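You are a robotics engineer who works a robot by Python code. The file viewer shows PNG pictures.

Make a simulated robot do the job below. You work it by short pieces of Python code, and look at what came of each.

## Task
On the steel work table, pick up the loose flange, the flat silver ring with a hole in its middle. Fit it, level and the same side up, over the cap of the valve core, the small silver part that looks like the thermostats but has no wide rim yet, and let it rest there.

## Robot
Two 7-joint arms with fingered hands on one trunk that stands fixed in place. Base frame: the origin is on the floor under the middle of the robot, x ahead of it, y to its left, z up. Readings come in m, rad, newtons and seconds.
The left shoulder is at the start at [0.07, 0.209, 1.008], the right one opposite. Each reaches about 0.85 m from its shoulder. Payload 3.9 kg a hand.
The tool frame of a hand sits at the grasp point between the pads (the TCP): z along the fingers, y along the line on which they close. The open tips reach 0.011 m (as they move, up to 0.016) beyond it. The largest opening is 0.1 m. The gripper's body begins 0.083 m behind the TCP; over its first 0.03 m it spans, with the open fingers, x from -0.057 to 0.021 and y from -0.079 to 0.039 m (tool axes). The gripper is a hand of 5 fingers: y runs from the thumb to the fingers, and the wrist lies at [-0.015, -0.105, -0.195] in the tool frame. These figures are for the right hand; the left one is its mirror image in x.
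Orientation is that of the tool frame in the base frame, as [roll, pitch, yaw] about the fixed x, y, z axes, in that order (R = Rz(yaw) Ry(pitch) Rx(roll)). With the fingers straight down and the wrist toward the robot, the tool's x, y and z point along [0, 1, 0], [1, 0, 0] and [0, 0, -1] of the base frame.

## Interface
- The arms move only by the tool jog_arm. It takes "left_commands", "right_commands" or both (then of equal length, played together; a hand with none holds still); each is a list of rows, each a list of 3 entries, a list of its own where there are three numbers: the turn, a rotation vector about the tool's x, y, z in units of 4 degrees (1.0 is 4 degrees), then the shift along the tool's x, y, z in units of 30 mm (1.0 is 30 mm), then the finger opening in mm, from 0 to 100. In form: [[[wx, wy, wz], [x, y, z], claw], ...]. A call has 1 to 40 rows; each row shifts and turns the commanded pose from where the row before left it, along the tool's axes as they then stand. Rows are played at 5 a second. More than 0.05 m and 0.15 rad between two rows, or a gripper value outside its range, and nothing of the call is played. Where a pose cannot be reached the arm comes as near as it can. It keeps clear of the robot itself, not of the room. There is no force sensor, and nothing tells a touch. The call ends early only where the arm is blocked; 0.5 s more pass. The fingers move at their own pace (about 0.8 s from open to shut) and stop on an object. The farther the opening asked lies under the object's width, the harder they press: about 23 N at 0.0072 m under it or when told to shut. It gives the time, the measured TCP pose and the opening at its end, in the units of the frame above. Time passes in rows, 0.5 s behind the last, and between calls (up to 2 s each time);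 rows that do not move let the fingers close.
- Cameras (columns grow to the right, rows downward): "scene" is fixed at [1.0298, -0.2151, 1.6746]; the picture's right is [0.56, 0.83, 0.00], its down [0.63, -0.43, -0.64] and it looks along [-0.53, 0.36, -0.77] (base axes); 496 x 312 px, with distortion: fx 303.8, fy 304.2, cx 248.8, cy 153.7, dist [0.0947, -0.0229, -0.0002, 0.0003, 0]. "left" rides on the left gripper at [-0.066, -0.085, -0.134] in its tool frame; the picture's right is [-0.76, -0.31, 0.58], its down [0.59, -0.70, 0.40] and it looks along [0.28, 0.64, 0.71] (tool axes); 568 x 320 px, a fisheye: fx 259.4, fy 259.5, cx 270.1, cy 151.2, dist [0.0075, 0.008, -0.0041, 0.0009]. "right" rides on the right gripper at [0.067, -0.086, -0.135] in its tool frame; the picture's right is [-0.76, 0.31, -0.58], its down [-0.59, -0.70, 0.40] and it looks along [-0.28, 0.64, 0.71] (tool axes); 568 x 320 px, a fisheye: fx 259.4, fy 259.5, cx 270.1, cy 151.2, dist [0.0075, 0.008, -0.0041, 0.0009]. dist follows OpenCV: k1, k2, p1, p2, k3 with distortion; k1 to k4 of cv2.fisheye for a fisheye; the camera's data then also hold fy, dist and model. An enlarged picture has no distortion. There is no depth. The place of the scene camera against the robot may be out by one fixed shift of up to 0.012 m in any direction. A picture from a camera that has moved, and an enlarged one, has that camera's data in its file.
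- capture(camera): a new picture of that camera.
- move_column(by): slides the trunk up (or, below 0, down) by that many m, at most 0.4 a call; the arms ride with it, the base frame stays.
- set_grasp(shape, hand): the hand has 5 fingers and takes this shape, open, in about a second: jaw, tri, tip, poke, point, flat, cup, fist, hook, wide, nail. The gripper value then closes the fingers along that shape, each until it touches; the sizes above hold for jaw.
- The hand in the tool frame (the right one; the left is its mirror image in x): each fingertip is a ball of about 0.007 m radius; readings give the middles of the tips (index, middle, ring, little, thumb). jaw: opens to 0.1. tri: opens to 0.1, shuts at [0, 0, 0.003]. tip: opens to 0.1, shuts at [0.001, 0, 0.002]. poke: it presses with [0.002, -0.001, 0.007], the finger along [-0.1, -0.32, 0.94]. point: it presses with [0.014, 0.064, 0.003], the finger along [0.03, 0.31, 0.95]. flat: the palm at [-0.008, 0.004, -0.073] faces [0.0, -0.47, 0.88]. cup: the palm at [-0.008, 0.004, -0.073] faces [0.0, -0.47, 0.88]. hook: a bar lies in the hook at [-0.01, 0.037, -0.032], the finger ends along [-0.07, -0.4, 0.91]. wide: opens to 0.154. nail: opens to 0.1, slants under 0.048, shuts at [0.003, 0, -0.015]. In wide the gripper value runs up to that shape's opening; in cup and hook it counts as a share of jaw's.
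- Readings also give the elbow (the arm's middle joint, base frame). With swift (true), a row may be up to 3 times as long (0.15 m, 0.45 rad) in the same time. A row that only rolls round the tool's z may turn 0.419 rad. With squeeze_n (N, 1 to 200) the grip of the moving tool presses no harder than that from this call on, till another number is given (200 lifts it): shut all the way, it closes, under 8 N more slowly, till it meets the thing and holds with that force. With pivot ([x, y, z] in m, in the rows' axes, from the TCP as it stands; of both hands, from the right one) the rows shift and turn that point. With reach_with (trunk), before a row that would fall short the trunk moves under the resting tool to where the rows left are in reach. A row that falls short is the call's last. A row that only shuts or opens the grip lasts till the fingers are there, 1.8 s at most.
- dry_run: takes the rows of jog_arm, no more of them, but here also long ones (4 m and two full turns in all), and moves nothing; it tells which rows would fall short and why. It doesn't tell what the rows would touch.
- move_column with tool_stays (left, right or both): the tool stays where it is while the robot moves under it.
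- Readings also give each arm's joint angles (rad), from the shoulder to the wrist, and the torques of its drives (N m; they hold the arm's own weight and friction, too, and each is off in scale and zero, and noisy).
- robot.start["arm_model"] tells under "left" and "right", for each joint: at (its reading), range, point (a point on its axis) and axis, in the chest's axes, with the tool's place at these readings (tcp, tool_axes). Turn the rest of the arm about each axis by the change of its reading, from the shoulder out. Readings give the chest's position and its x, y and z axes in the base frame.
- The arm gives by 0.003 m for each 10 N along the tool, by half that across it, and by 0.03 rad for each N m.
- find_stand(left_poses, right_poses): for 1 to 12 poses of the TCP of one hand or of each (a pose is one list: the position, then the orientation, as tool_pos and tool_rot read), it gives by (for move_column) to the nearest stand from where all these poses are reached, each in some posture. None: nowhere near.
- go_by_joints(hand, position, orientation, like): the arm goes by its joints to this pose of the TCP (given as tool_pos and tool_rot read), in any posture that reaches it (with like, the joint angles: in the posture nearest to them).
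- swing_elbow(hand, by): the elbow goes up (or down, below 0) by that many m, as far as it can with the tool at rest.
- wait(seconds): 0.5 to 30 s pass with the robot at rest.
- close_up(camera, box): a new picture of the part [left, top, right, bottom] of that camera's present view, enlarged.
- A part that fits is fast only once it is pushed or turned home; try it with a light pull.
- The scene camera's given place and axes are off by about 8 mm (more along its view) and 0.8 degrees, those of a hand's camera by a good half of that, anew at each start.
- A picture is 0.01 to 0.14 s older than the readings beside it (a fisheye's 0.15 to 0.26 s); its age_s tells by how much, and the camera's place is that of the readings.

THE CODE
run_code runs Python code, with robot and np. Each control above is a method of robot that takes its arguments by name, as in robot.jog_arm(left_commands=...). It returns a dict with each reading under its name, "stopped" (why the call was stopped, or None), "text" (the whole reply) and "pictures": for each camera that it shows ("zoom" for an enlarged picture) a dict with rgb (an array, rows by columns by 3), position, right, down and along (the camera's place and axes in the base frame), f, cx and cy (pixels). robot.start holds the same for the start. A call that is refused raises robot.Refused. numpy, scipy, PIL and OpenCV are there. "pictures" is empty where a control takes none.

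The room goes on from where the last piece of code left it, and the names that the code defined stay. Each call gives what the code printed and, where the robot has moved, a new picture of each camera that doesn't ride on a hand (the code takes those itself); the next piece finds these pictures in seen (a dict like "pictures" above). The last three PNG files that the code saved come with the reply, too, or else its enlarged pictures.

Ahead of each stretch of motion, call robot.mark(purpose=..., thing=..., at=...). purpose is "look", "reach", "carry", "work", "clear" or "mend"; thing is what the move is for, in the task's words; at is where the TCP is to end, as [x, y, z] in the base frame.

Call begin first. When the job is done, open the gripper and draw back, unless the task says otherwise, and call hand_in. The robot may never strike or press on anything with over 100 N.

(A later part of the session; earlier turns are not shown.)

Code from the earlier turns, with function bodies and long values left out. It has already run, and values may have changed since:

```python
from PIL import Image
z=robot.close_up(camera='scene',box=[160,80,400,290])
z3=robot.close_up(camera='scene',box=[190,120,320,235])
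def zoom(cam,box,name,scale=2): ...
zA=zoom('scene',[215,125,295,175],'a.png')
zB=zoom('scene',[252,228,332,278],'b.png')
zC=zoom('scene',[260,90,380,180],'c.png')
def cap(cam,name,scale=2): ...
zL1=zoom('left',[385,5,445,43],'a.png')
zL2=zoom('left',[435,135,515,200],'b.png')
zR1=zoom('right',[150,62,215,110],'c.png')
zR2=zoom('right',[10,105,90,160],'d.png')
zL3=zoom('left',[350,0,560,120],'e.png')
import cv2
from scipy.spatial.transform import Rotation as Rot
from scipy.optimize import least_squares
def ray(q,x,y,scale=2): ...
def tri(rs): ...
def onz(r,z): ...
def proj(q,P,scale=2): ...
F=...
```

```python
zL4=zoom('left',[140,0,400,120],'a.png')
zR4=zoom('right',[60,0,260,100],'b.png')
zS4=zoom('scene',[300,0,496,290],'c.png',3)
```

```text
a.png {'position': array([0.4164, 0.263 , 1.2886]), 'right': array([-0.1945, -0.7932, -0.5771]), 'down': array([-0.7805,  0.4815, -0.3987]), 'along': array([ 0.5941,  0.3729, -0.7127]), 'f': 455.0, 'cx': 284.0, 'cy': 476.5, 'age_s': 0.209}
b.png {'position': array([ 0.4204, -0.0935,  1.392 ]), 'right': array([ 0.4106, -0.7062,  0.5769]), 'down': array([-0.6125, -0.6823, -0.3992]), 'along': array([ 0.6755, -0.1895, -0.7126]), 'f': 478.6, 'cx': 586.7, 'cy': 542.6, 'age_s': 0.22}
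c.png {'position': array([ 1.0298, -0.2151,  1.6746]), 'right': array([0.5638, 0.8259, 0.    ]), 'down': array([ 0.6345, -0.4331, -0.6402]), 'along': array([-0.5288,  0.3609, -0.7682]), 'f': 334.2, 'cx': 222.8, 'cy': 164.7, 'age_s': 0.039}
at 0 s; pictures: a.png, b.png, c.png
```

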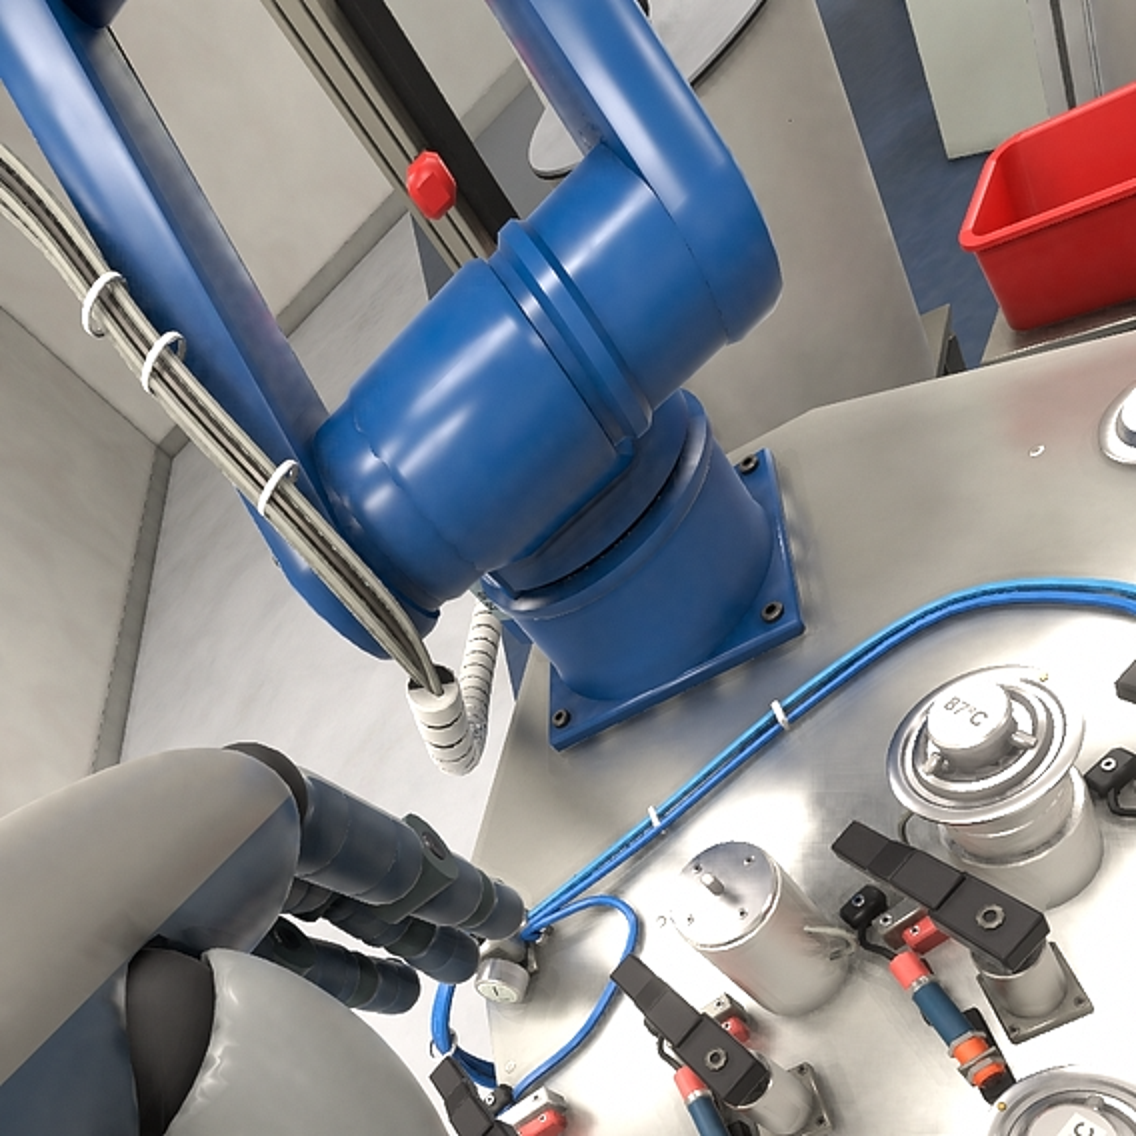

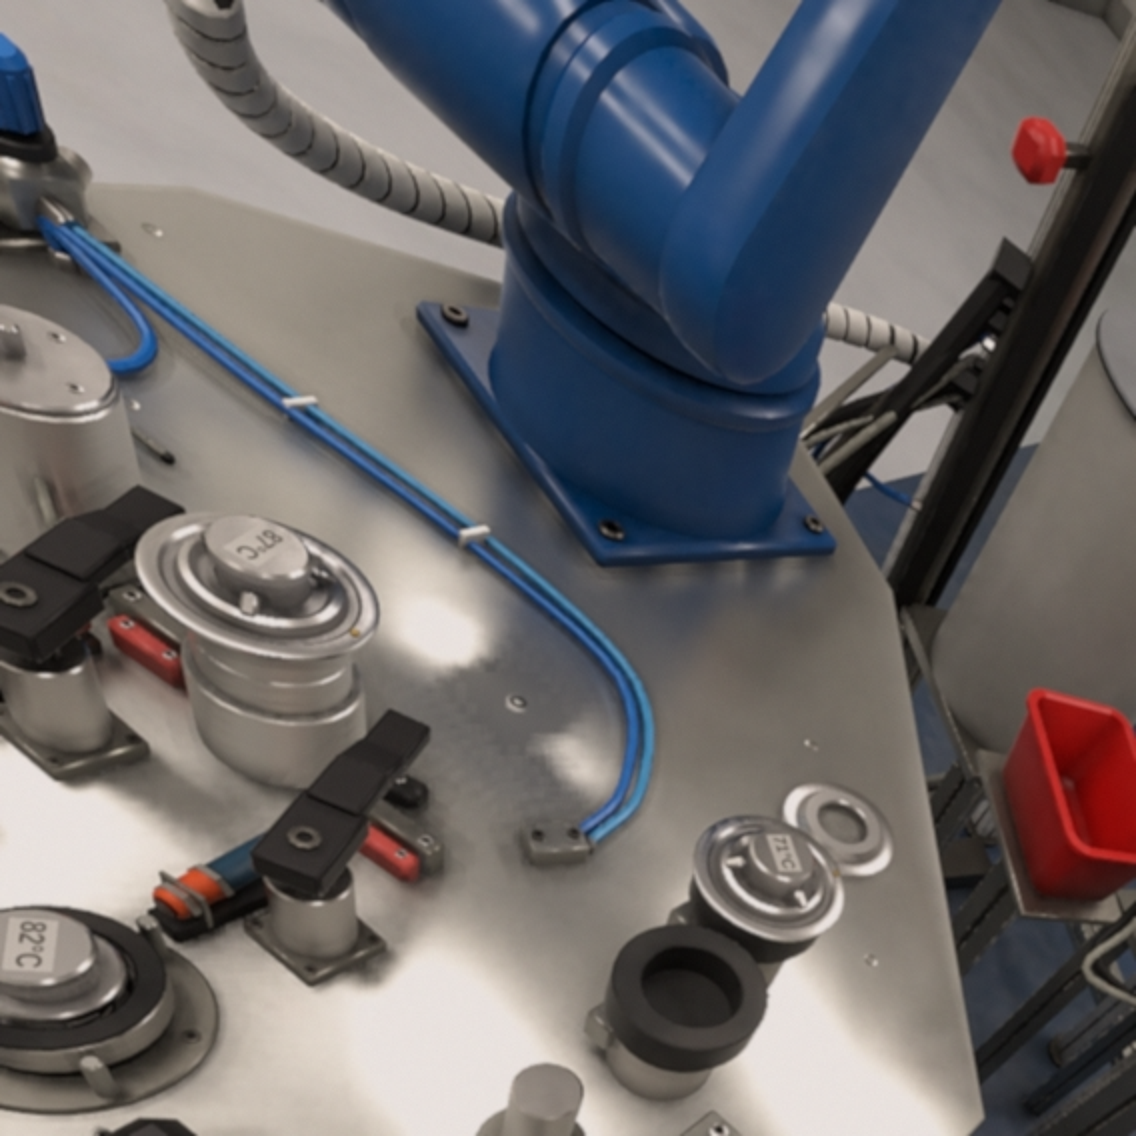

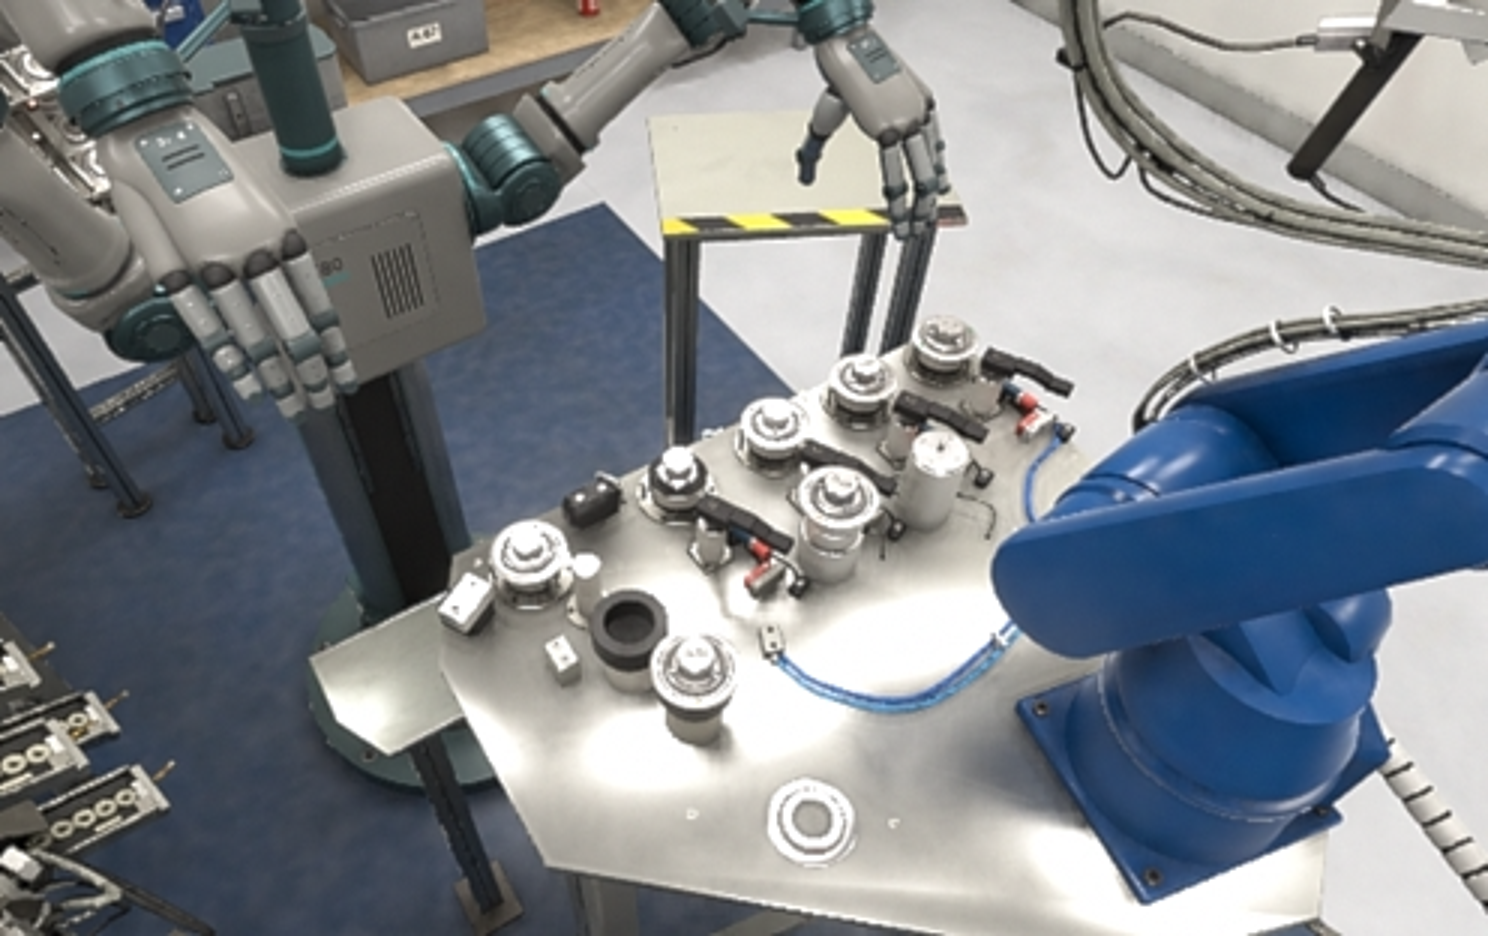

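```python
from PIL import ImageDraw
st=robot.start
def pose(r,h): return np.array(r[h+'_tool_pos']),Rot.from_euler('xyz',r[h+'_tool_rot']).as_matrix()
def tipsW(r,h):
    p,R=pose(r,h); return p+np.array(r[h+'_fingertips'])@R.T
def overlay(q,name,pts=(),balls=(),curves=(),scale=2,rb=0.007):
    im=Image.fromarray(q['rgb']); im=im.resize((im.width*scale,im.height*scale),Image.BICUBIC); d=ImageDraw.Draw(im)
    for P in pts:
        u,v=proj(q,P,scale)[0]; d.line([u-5,v,u+5,v],fill='red'); d.line([u,v-5,u,v+5],fill='red')
    for P in balls:
        a=P-q['position'];a=a/np.linalg.norm(a);e1=np.cross(a,[0.3,0.2,1]);e1/=np.linalg.norm(e1);e2=np.cross(a,e1)
        t=np.linspace(0,2*np.pi,40)[:,None]
        uv=proj(q,P+rb*(np.cos(t)*e1+np.sin(t)*e2),scale); d.line([tuple(x) for x in uv],fill='red')
    for C in curves:
        uv=proj(q,C,scale); d.line([tuple(x) for x in uv],fill=(0,200,0))
    im.save(name)
zS5=robot.close_up(camera='scene',box=[270,35,350,85])['pictures']['zoom']
zS6=robot.close_up(camera='scene',box=[85,85,170,140])['pictures']['zoom']
zL5=robot.close_up(camera='left',box=[190,110,340,310])['pictures']['zoom']
overlay(zS5,'a.png',balls=tipsW(st,'left'))
overlay(zS6,'b.png',balls=tipsW(st,'right'))
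overlay(zL5,'c.png',balls=tipsW(st,'left'))
```

```text
at 0 s; pictures: a.png, b.png, c.png
```

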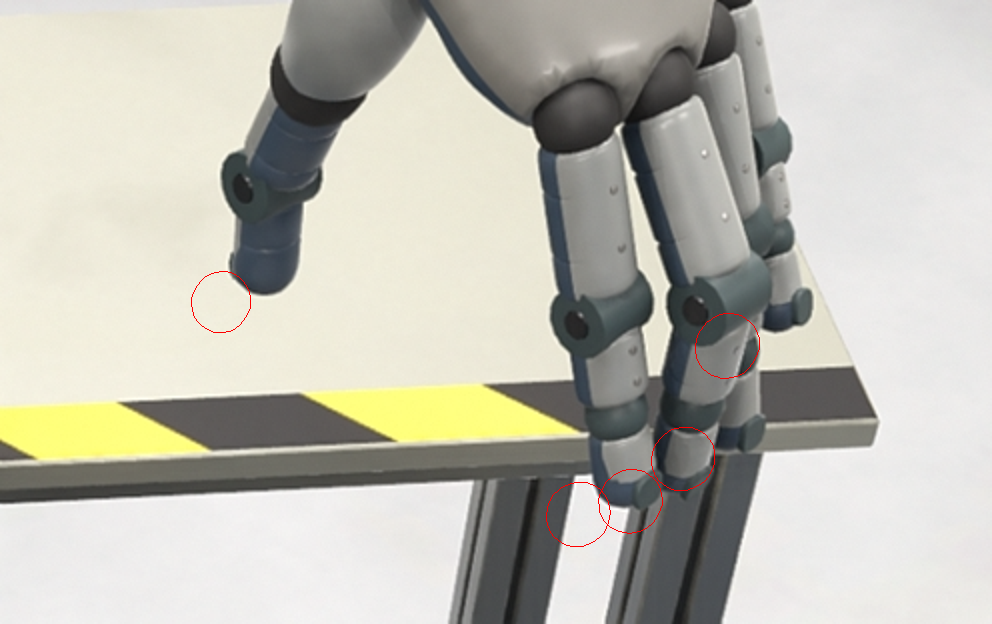

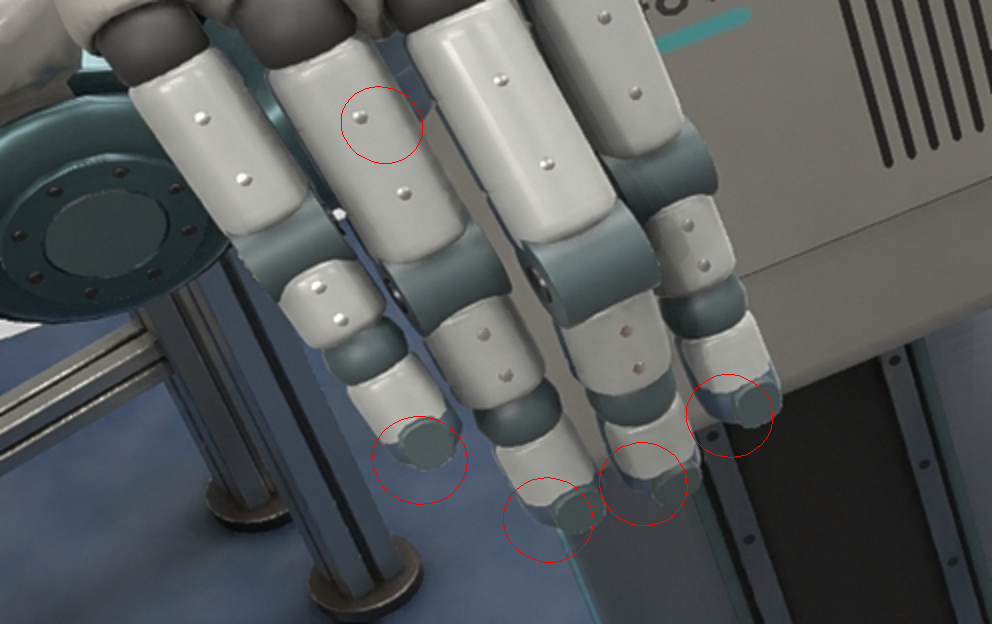

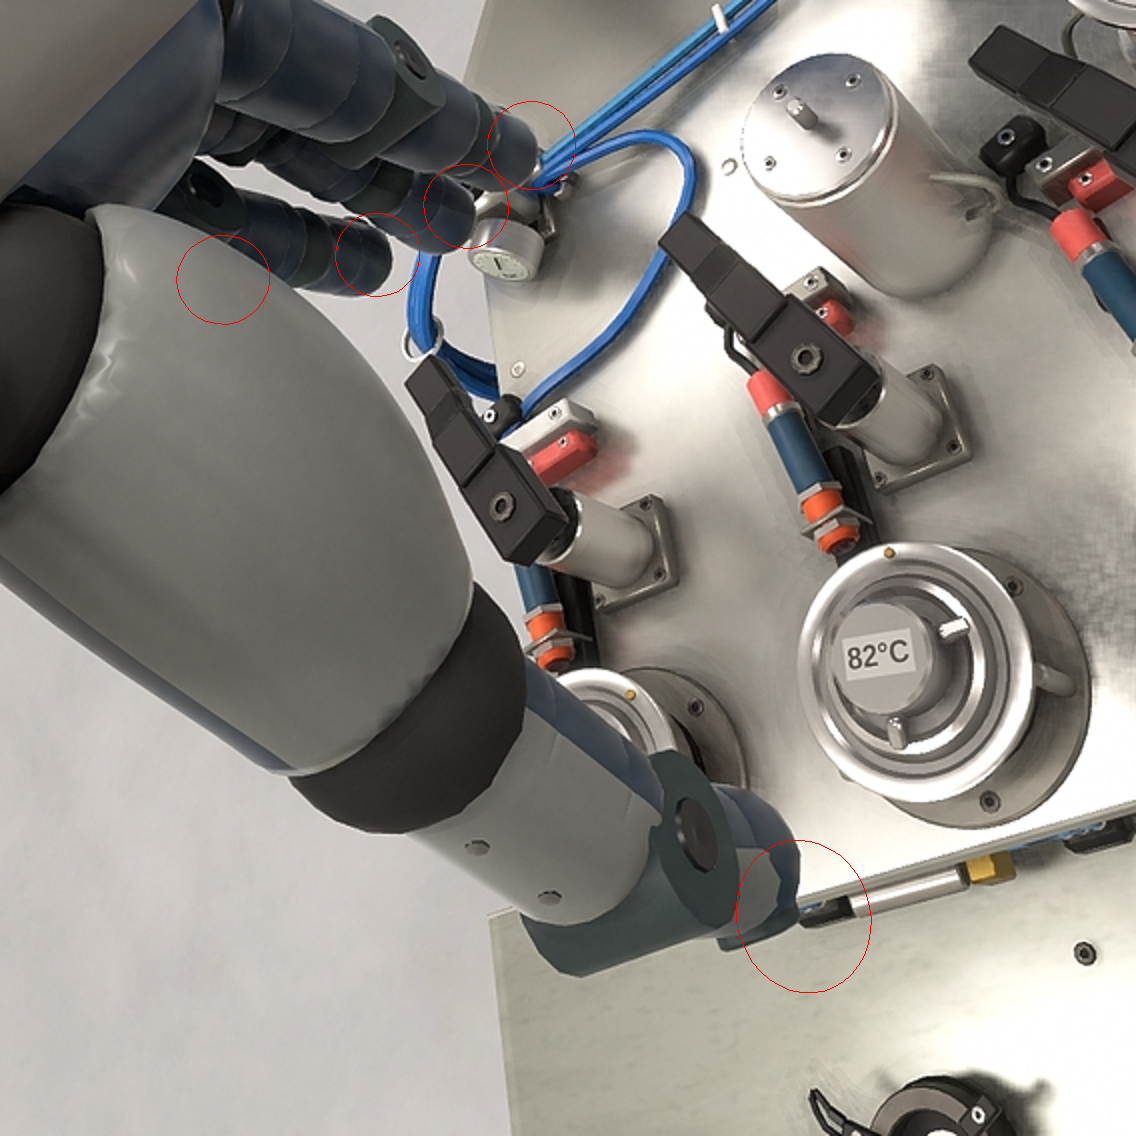

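```python
# observations: name -> list of (camkey, picture, x, y, scale, sigma_rad)
def ob(c,q,x,y,s=2,px=2.0): return (c,q,x,y,s,px)
OBS={
'cap':[ob('L',zL2,490,460),ob('R',zR2,562,513),ob('S',zA,455,222,px=3)],
'fltop':[ob('L',zL1,458.5,582.5),ob('R',zR1,657.5,564),ob('S',zB,509.5,315)],
'screw1':[ob('L',zL1,26,751),ob('R',zR1,531,260),ob('S',zB,821,331)],
'screw2':[ob('R',zR1,765,1104),ob('S',zB,50,296)],
'nb1':[ob('R',zR2,824,662),ob('S',zA,402,442)],
'nb2':[ob('L',zL2,179,578),ob('S',zA,581,337)],
'nb3':[ob('L',zL2,604,759),ob('R',zR2,431,709)],
'pinA':[ob('L',zL2,790,490),ob('R',zR2,662,707),ob('S',zA,321,302)],
'pinB':[ob('L',zL2,345,701),ob('R',zR2,354,519),ob('S',zA,505,190)],
'pinC':[ob('L',zL2,270,365),ob('R',zR2,751,475)],
'bb1':[ob('L',zL4,772,610),ob('R',zR4,611,529),ob('S',zS4,1041,709,3)],
'bb2':[ob('L',zL4,749,463),ob('R',zR4,813,524),ob('S',zS4,1152,877,3)],
'bb3':[ob('L',zL4,561,718),ob('R',zR4,454,315)],
'tie':[ob('L',zL4,780,714,px=3),ob('R',zR4,473,534,px=3)],
'l87':[ob('L',zL4,965,711),ob('R',zR4,254,546),ob('S',zC,372,409,px=4)],
'l71':[ob('R',zR1,424,685),ob('S',z3['pictures']['zoom'],254.5,221.5,1,1.5)],
'cn1':[ob('R',zR2,1008,338),ob('S',zA,588,393),ob('L',zL3,415,1069)],
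'cn2':[ob('L',zL4,990,917),ob('R',zR4,16,594),ob('S',zC,323,345)],
'cn3':[ob('L',zL5,805,358),ob('S',zC,520,239)],
'cn4':[ob('L',zL5,502,506),ob('S',zC,704,148)],
'bn1':[ob('R',zR2,751,856),ob('S',zA,168,328)],
'bn2':[ob('R',zR2,848,932),ob('S',zA,84,368)],
'cb1':[ob('L',zL2,180,272),ob('R',zR2,931,479)],
'cb2':[ob('L',zL2,348,201),ob('R',zR2,1018,553),ob('S',zA,504,556)],
'knob':[ob('L',zL4,432,185,px=8),ob('R',zR4,1040,150,px=8)],
}
tl=tipsW(st,'left');tr=tipsW(st,'right')
KNOWN=[(tl[4],ob('S',zS5,265,262,px=5)),(tl[0],ob('S',zS5,625,475,px=5)),(tl[2],ob('S',zS5,733,420,px=5)),(tl[3],ob('S',zS5,783,299,px=5)),
(tr[3],ob('S',zS6,420,423,px=8)),(tr[2],ob('S',zS6,549,484,px=8)),(tr[1],ob('S',zS6,655,455,px=8)),(tr[0],ob('S',zS6,738,385,px=8)),
(tl[0],ob('L',zL5,497,150,px=7)),(tl[1],ob('L',zL5,434,213,px=7)),(tl[2],ob('L',zL5,352,257,px=7)),(tl[4],ob('L',zL5,738,865,px=14))]
def corr(q,c):
    # c: 6-vector, shift and turn in the camera's own axes
    A=np.array([q['right'],q['down'],q['along']]).T
    U,_,Vt=np.linalg.svd(A);A=U@Vt
    A2=A@Rot.from_rotvec(c[3:]).as_matrix()
    r=dict(q);r['position']=np.array(q['position'])+A@c[:3];r['right'],r['down'],r['along']=A2.T
    return r
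def BA(OBS,KNOWN,verbose=True):
    names=list(OBS);P0=np.array([tri([ray(o[1],o[2],o[3],o[4]) for o in OBS[n]])[0] for n in names])
    ci={'S':0,'L':1,'R':2}
    sig=np.array([[.008,.008,.01,.01,.01,.01],[.003,.003,.004,.005,.005,.005],[.003,.003,.004,.005,.005,.005]])
    def res(x):
        C=x[:18].reshape(3,6);P=x[18:].reshape(-1,3);r=[(C/sig).ravel()]
        for n,p in zip(names,P):
            for o in OBS[n]: r.append((proj(corr(o[1],C[ci[o[0]]]),p,o[4])[0]-o[2:4])/o[5])
        for p,o in KNOWN: r.append((proj(corr(o[1],C[ci[o[0]]]),p,o[4])[0]-o[2:4])/o[5])
        return np.concatenate(r)
    s=least_squares(res,np.r_[np.zeros(18),P0.ravel()],loss='soft_l1',x_scale=0.01)
    C=s.x[:18].reshape(3,6);P=dict(zip(names,s.x[18:].reshape(-1,3)))
    cov=np.linalg.inv(s.jac.T@s.jac);sd=np.sqrt(np.diag(cov))
    if verbose:
        print(C);r=s.fun[18:];i=0
        for j,n in enumerate(names):
            k=2*len(OBS[n]);print(n,P[n],sd[18+3*j:21+3*j],np.round(r[i:i+k],1));i+=k
        print(np.round(r[i:],1))
    return C,P
C,P=BA(OBS,KNOWN)
```

```text
[[-0.0036 -0.0003  0.0136 -0.0067 -0.0031 -0.0043]
 [ 0.005   0.     -0.0105  0.0032  0.007  -0.0018]
 [ 0.0002  0.0041  0.0015 -0.0058 -0.0025 -0.0018]]
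cap [0.5052 0.1452 0.9556] [0.0013 0.001  0.0013] [-0.3 -0.2  0.   0.5 -0.5 -0.8]
fltop [0.8353 0.0461 0.9081] [0.0019 0.0013 0.002 ] [-0.8 -0.3 -0.1  0.4 -0.6 -0. ]
screw1 [0.8718 0.1    0.8994] [0.0018 0.0014 0.0021] [ 0.6 -0.1 -0.5 -0.3  0.2  0.4]
screw2 [ 0.7776 -0.0268  0.9005] [0.0019 0.0012 0.0019] [ 0.1  0.1  0.1 -0.1]
nb1 [0.5237 0.117  0.9051] [0.0015 0.0012 0.0017] [ 0.   0.1  0.1 -0.1]
nb2 [0.5207 0.1754 0.9048] [0.0014 0.0011 0.0015] [-0.1 -0.  -0.1 -0. ]
nb3 [0.4714 0.1464 0.9053] [0.0014 0.0011 0.0016] [ 0.1  0.2  0.1 -0.2]
pinA [0.4925 0.1132 0.9313] [0.0014 0.0011 0.0015] [ 0.2 -0.2 -0.6 -0.4 -0.   1.4]
pinB [0.4866 0.1741 0.9316] [0.0013 0.0011 0.0014] [-0.2 -0.2 -0.2  0.1 -0.4  0.1]
pinC [0.5395 0.1502 0.9315] [0.0013 0.001  0.0015] [ 0.2  0.3  0.3 -0.5]
bb1 [0.8697 0.2584 0.916 ] [0.002  0.0017 0.0025] [ 0.1  0.2  0.4  0.1  0.3 -0.6]
bb2 [1.0107 0.2233 0.9156] [0.0022 0.002  0.0028] [ 0.1  0.2  0.4  0.1  0.3 -0.4]
bb3 [0.9066 0.4095 0.9152] [0.0032 0.0028 0.0033] [ 0.  0.  0. -0.]
tie [0.8014 0.2832 0.9074] [0.003  0.0022 0.0034] [-0.1 -0.1 -0.   0.1]
l87 [0.6442 0.2189 1.0109] [0.0013 0.0011 0.0016] [ 0.9  0.7  0.4 -1.3  0.1  0.3]
l71 [0.7111 0.0203 1.0065] [0.0018 0.001  0.002 ] [-0.1 -0.1 -0.7  0.4]
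cn1 [0.5835 0.13   0.9776] [0.0013 0.0009 0.0013] [ 0.1  0.2  0.7 -0.1  0.9  0.1]
cn2 [0.5845 0.2476 0.9775] [0.0011 0.001  0.0014] [ 0.2 -0.2 -0.2  0.2  0.5 -0. ]
cn3 [0.5842 0.3634 0.9778] [0.0011 0.0012 0.0015] [ 0.1  0.   0.2 -0.1]
cn4 [0.5874 0.478  0.9767] [0.0012 0.0016 0.0017] [-0.2 -0.  -0.2  0.2]
bn1 [0.48   0.0755 0.9349] [0.0015 0.0011 0.0016] [ 0.  0.  0. -0.]
bn2 [0.4792 0.0516 0.9348] [0.0015 0.0012 0.0016] [ 0.2  0.3  0.4 -0.2]
cb1 [0.5708 0.1436 0.9081] [0.0015 0.0011 0.0016] [ 0.1  0.2  0.2 -0.3]
cb2 [0.5697 0.1168 0.9084] [0.0015 0.0011 0.0015] [-0.2  0.   0.4  0.6  0.1 -0.6]
knob [1.2771 0.309  1.0977] [0.0199 0.0067 0.0065] [-0.2 -0.1 -0.1  0.1]
[-0.6 -0.5  0.3  0.2  0.   0.  -0.8  1.2  0.1  0.3  0.4  0.4 -0.7 -0.5
 -0.1 -0.4 -0.1  0.3  0.1 -0.4 -0.2 -0.1 -0.3  0.2]
at 0 s; pictures: none, as the robot has not moved
```

```python
def circ(c,r,z,n=90):
    t=np.linspace(0,2*np.pi,n); return np.stack([c[0]+r*np.cos(t),c[1]+r*np.sin(t),z+0*t],1)
def fitc(items,c0,r0,z0,fixc=False):
    def res(x):
        c=c0 if fixc else x[2:4]
        return np.array([np.linalg.norm(onz(ray(q,*p),x[1])[:2]-c)-x[0] for q,pts in items for p in pts])*1000
    s=least_squares(res,[r0,z0]+([] if fixc else list(c0)),x_scale=1e-3); return s.x,np.round(np.std(s.fun),2)
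cS=lambda q:corr(q,C[0]);cL=lambda q:corr(q,C[1]);cR=lambda q:corr(q,C[2])
fc=P['fltop'][:2]
print('top outer',fitc([(cL(zL1),[(287,650),(630,520),(550,466),(380,699),(470,678),(330,556)]),(cR(zR1),[(510,520),(805,620),(610,441),(700,687)]),(cS(zB),[(396,305),(623,325),(500,204),(520,426)])],fc,.023,.908))
print('top inner',fitc([(cL(zL1),[(336,630),(577,541),(518,499),(394,665)]),(cR(zR1),[(555,535),(761,592),(625,476),(688,651)]),(cS(zB),[(429,308),(588,320),(502,236),(517,391)])],fc,.016,.908))
print('cone base',fitc([(cL(zL1),[(268,684),(661,551),(375,747),(520,704)]),(cR(zR1),[(472,545),(700,729)]),(cS(zB),[(374,315),(637,338),(520,455),(497,199)])],fc,.027,.903))
print('outer',fitc([(cL(zL1),[(216,715),(725,535),(600,444),(350,799),(600,700)]),(cR(zR1),[(856,660),(555,406),(715,782),(417,535)]),(cS(zB),[(335,320),(678,345),(490,164),(522,499)])],fc,.035,.901))
cc=P['cap'][:2]
print('cap top',fitc([(cL(zL2),[(359,450),(622,472),(478,372),(505,545)]),(cR(zR2),[(453,510),(663,515),(556,454),(570,572)])],cc,.014,.955))
print('cap wide',fitc([(cL(zL2),[(348,462),(634,484),(505,558)]),(cR(zR2),[(450,520),(673,527),(575,581)]),(cS(zA),[(397,228),(514,228)])],cc,.015,.954))
print('collar',fitc([(cL(zL2),[(303,500),(644,520),(490,622)]),(cR(zR2),[(446,560),(718,560),(590,636)]),(cS(zA),[(383,270),(529,270),(456,326)])],cc,.019,.94))
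print('nest outer',fitc([(cL(zL2),[(222,505),(746,535),(465,346),(500,696)]),(cR(zR2),[(378,565),(783,560),(575,449),(590,685)]),(cS(zA),[(342,280),(567,280),(455,367)])],cc,.03,.935))
print('nest inner',fitc([(cL(zL2),[(285,505),(678,530),(495,645)]),(cR(zR2),[(432,562),(734,560),(590,652)])],cc,.022,.935))
```

```text
top outer (array([0.0231, 0.9084, 0.8355, 0.0463]), np.float64(0.38))
top inner (array([0.0163, 0.9084, 0.8353, 0.0463]), np.float64(0.28))
cone base (array([0.0267, 0.9025, 0.8352, 0.0464]), np.float64(0.2))
outer (array([0.0349, 0.901 , 0.8355, 0.0464]), np.float64(0.58))
cap top (array([0.0138, 0.956 , 0.5054, 0.1454]), np.float64(0.23))
cap wide (array([0.0149, 0.9541, 0.5055, 0.1453]), np.float64(0.2))
collar (array([0.0188, 0.9365, 0.5055, 0.1456]), np.float64(0.27))
nest outer (array([0.0288, 0.9329, 0.5054, 0.1454]), np.float64(0.18))
nest inner (array([0.0214, 0.935 , 0.505 , 0.145 ]), np.float64(0.11))
at 0 s; pictures: none, as the robot has not moved
```

```python
am=st['arm_model']['left']
q0=np.array(am['at']);AX=np.array(am['axis']);AX/=np.linalg.norm(AX,axis=1)[:,None];PT=np.array(am['point']);RG=np.array(am['range'])
T0=np.array(am['tcp']);R0m=np.array(am['tool_axes']).T
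def fk(q,chest=np.array(st['chest position'])):
    R=np.eye(3);t=np.zeros(3);pts=[]
    for i in range(7):
        pts.append(R@PT[i]+t+chest)
        Ri=Rot.from_rotvec(AX[i]*(q[i]-q0[i])).as_matrix()
        t=t+R@(PT[i]-Ri@PT[i]);R=R@Ri
    return R@T0+t+chest,R@R0m,np.array(pts)
for e in [0.035,0.1,0.2,0.3,0.4,0.5,0.6,0.8]:
    q=q0.copy();q[3]=e;p,R,pts=fk(q);print(e,np.linalg.norm(pts[5]-pts[1]))
p,R,pts=fk(q0);print('wrist in tool',R.T@(pts[5]-p),R.T@(pts[6]-p))
# obstacles
zb=cS(z['pictures']['zoom'])
print('cable',[onz(ray(zb,x,y,1),0.906)[:2] for x,y in [(253,186),(268,198),(290,205),(310,206),(330,198),(345,187)]])
print('cableR',[onz(ray(cR(zR4),x,y),0.906)[:2] for x,y in [(592,835),(625,800),(640,750),(635,690),(590,630),(540,590)]])
print('conn',tri([ray(cR(zR4),556,835),ray(cS(z3['pictures']['zoom']),316,210,1)]))
print('cup',tri([ray(cR(zR4),686,985),ray(cS(z3['pictures']['zoom']),198,196,1),ray(cL(zL3),624,843)]))
print('clamp tip',tri([ray(cR(zR4),410,718),ray(cS(zA),880,545),ray(cL(zL3),276,1031)]))
print('post',tri([ray(cR(zR4),546,1085),ray(cS(z3['pictures']['zoom']),163,150,1),ray(cL(zL3),767,932)]))
print('blue link round end',tri([ray(cR(zR4),760,300),ray(cS(zS4),1065,592,3),ray(cL(zL4),765,255)]))
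print('blue link lower edge',tri([ray(cR(zR4),700,260),ray(cS(zS4),1000,560,3),ray(cL(zL4),715,260)]))
zS7=zoom('scene',[230,0,330,45],'a.png')
zS8=zoom('scene',[0,0,130,80],'b.png')
zS9=zoom('scene',[225,170,335,275],'c.png')
```

```text
0.035 0.6259807039690264
0.1 0.627224890107716
0.2 0.6278529725934485
0.3 0.6269211016383234
0.4 0.6244316482689749
0.5 0.6203909478126733
0.6 0.6148092872049021
0.8 0.5990838615412563
wrist in tool [ 0.015  -0.1053 -0.1949] [ 0.015  -0.0722 -0.151 ]
cable [array([0.7105, 0.1109]), array([0.7461, 0.1183]), array([0.7798, 0.1426]), array([0.8018, 0.1716]), array([0.8103, 0.2135]), array([0.8092, 0.2533])]
cableR [array([0.7104, 0.112 ]), array([0.7403, 0.12  ]), array([0.7717, 0.1404]), array([0.8004, 0.1718]), array([0.8099, 0.2128]), array([0.8062, 0.2434])]
conn (array([0.692 , 0.1166, 0.9135]), [0.0004, 0.0004])
cup (array([0.6423, 0.0036, 0.9772]), [0.0016, 0.0011, 0.0011])
clamp tip (array([0.6537, 0.1614, 0.9722]), [0.0005, 0.0003, 0.0003])
post (array([0.5715, 0.0061, 0.9693]), [0.0017, 0.0009, 0.0013])
blue link round end (array([0.8544, 0.1998, 1.1033]), [0.0049, 0.0152, 0.0182])
blue link lower edge (array([0.8192, 0.203 , 1.1164]), [0.0065, 0.0097, 0.0063])
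a.png {'position': array([ 1.0298, -0.2151,  1.6746]), 'right': array([0.5638, 0.8259, 0.    ]), 'down': array([ 0.6345, -0.4331, -0.6402]), 'along': array([-0.5288,  0.3609, -0.7682]), 'f': 1531.6, 'cx': 93.8, 'cy': 786.4, 'age_s': 0.039}
b.png {'position': array([ 1.0298, -0.2151,  1.6746]), 'right': array([0.5638, 0.8259, 0.    ]), 'down': array([ 0.6345, -0.4331, -0.6402]), 'along': array([-0.5288,  0.3609, -0.7682]), 'f': 1203.6, 'cx': 944.2, 'cy': 588.4, 'age_s': 0.039}
c.png {'position': array([ 1.0298, -0.2151,  1.6746]), 'right': array([0.5638, 0.8259, 0.    ]), 'down': array([ 0.6345, -0.4331, -0.6402]), 'along': array([-0.5288,  0.3609, -0.7682]), 'f': 916.9, 'cx': 154.8, 'cy': -48.9, 'age_s': 0.039}
at 0 s; pictures: a.png, b.png, c.png
```

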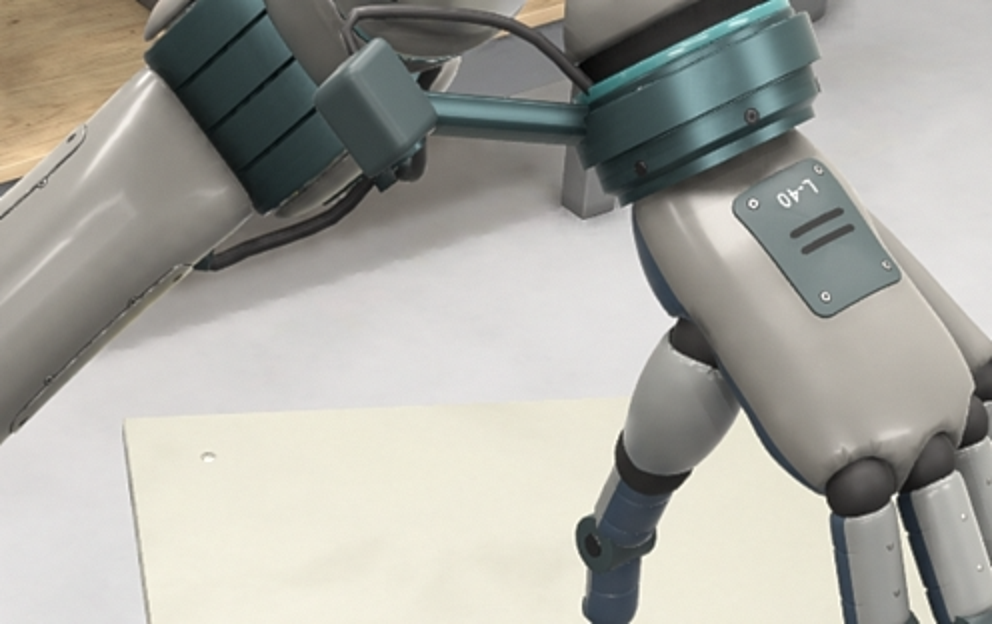

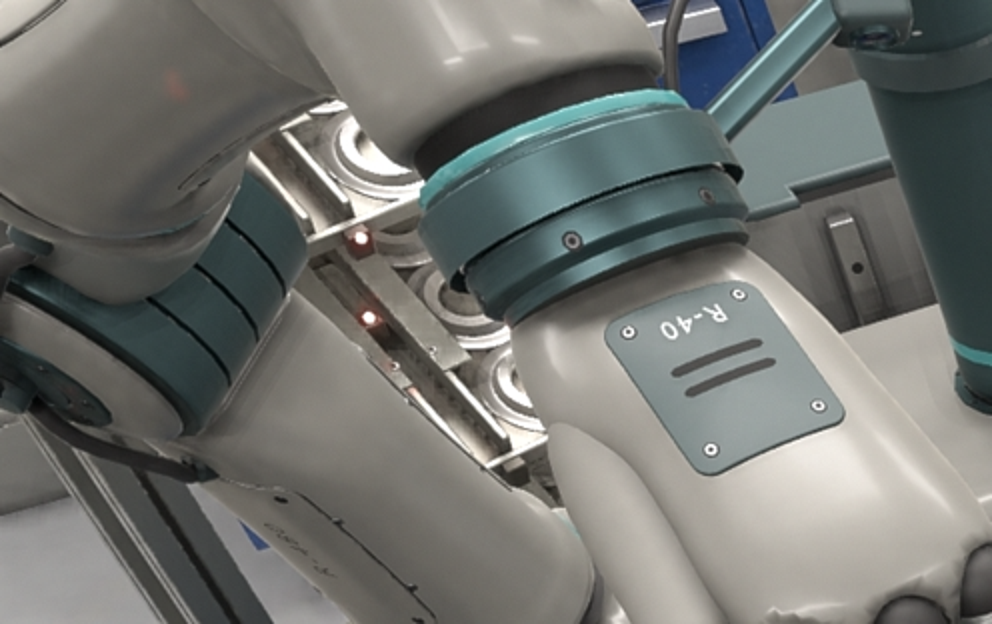

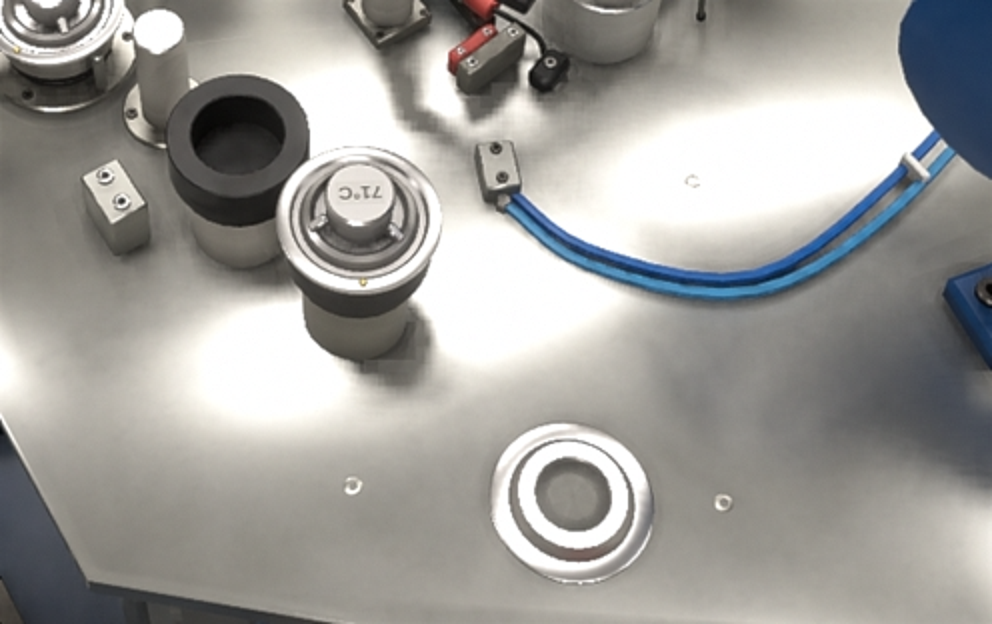

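```python
robot.mark(purpose='reach',thing='loose flange',at=[0.8355,0.0463,0.91])
r=robot.set_grasp(shape='tip',hand='left');print(r['text'])
zS10=robot.close_up(camera='scene',box=[262,5,352,85])['pictures']['zoom']
overlay(cS(zS10),'a.png',balls=tipsW(r,'left'),scale=3)
zL10=robot.close_up(camera='left',box=[100,80,340,310])['pictures']['zoom']
overlay(cL(zL10),'b.png',balls=tipsW(r,'left'))
```

```text
time: 0.9
left_tool_pos: [0.4918, 0.3403, 1.1545]
left_tool_rot: [3.141, -0.002, 1.715]
left_finger_gap: 0.0997
left_shape: tip
left_fingertips: [[-0.0007, 0.0551, -0.0007], [0.009, -0.0109, -0.0295], [0.024, -0.0147, -0.0345], [0.0348, -0.0142, -0.0417], [-0.0005, -0.0584, 0.003]]
left_joint angles: [2.96, 1.028, 0.824, 1.574, -0.702, -1.857, 1.101]
left_joint torques: [10.37, -8.89, 6.0, -4.72, -0.33, 0.22, 0.01]
left_elbow: [0.1209, 0.4416, 1.1717]
right_tool_pos: [0.5148, -0.1477, 1.2585]
right_tool_rot: [3.141, 0.0, 1.714]
right_finger_gap: 0.1
right_shape: jaw
right_fingertips: [[0.0064, 0.0559, -0.0005], [-0.0116, 0.0565, 0.0032], [-0.0285, 0.0565, 0.0001], [-0.0427, 0.0533, -0.0211], [0.0, -0.0582, 0.0021]]
right_joint angles: [2.953, 0.333, 0.649, 1.115, -0.082, -1.695, 0.77]
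right_joint torques: [9.07, -0.96, 3.38, -6.49, -0.08, 0.43, 0.1]
right_elbow: [0.1435, -0.2867, 1.2795]
trunk travel left (down, up): [-0.65, 0.19]
chest position: [-0.0005, 0.0004, 1.0085]
chest axes: [[1.0, 0.0, 0.0], [0.0, 1.0, 0.0], [0.0, 0.0, 1.0]]
at 1 s; pictures: scene, a.png, b.png
```

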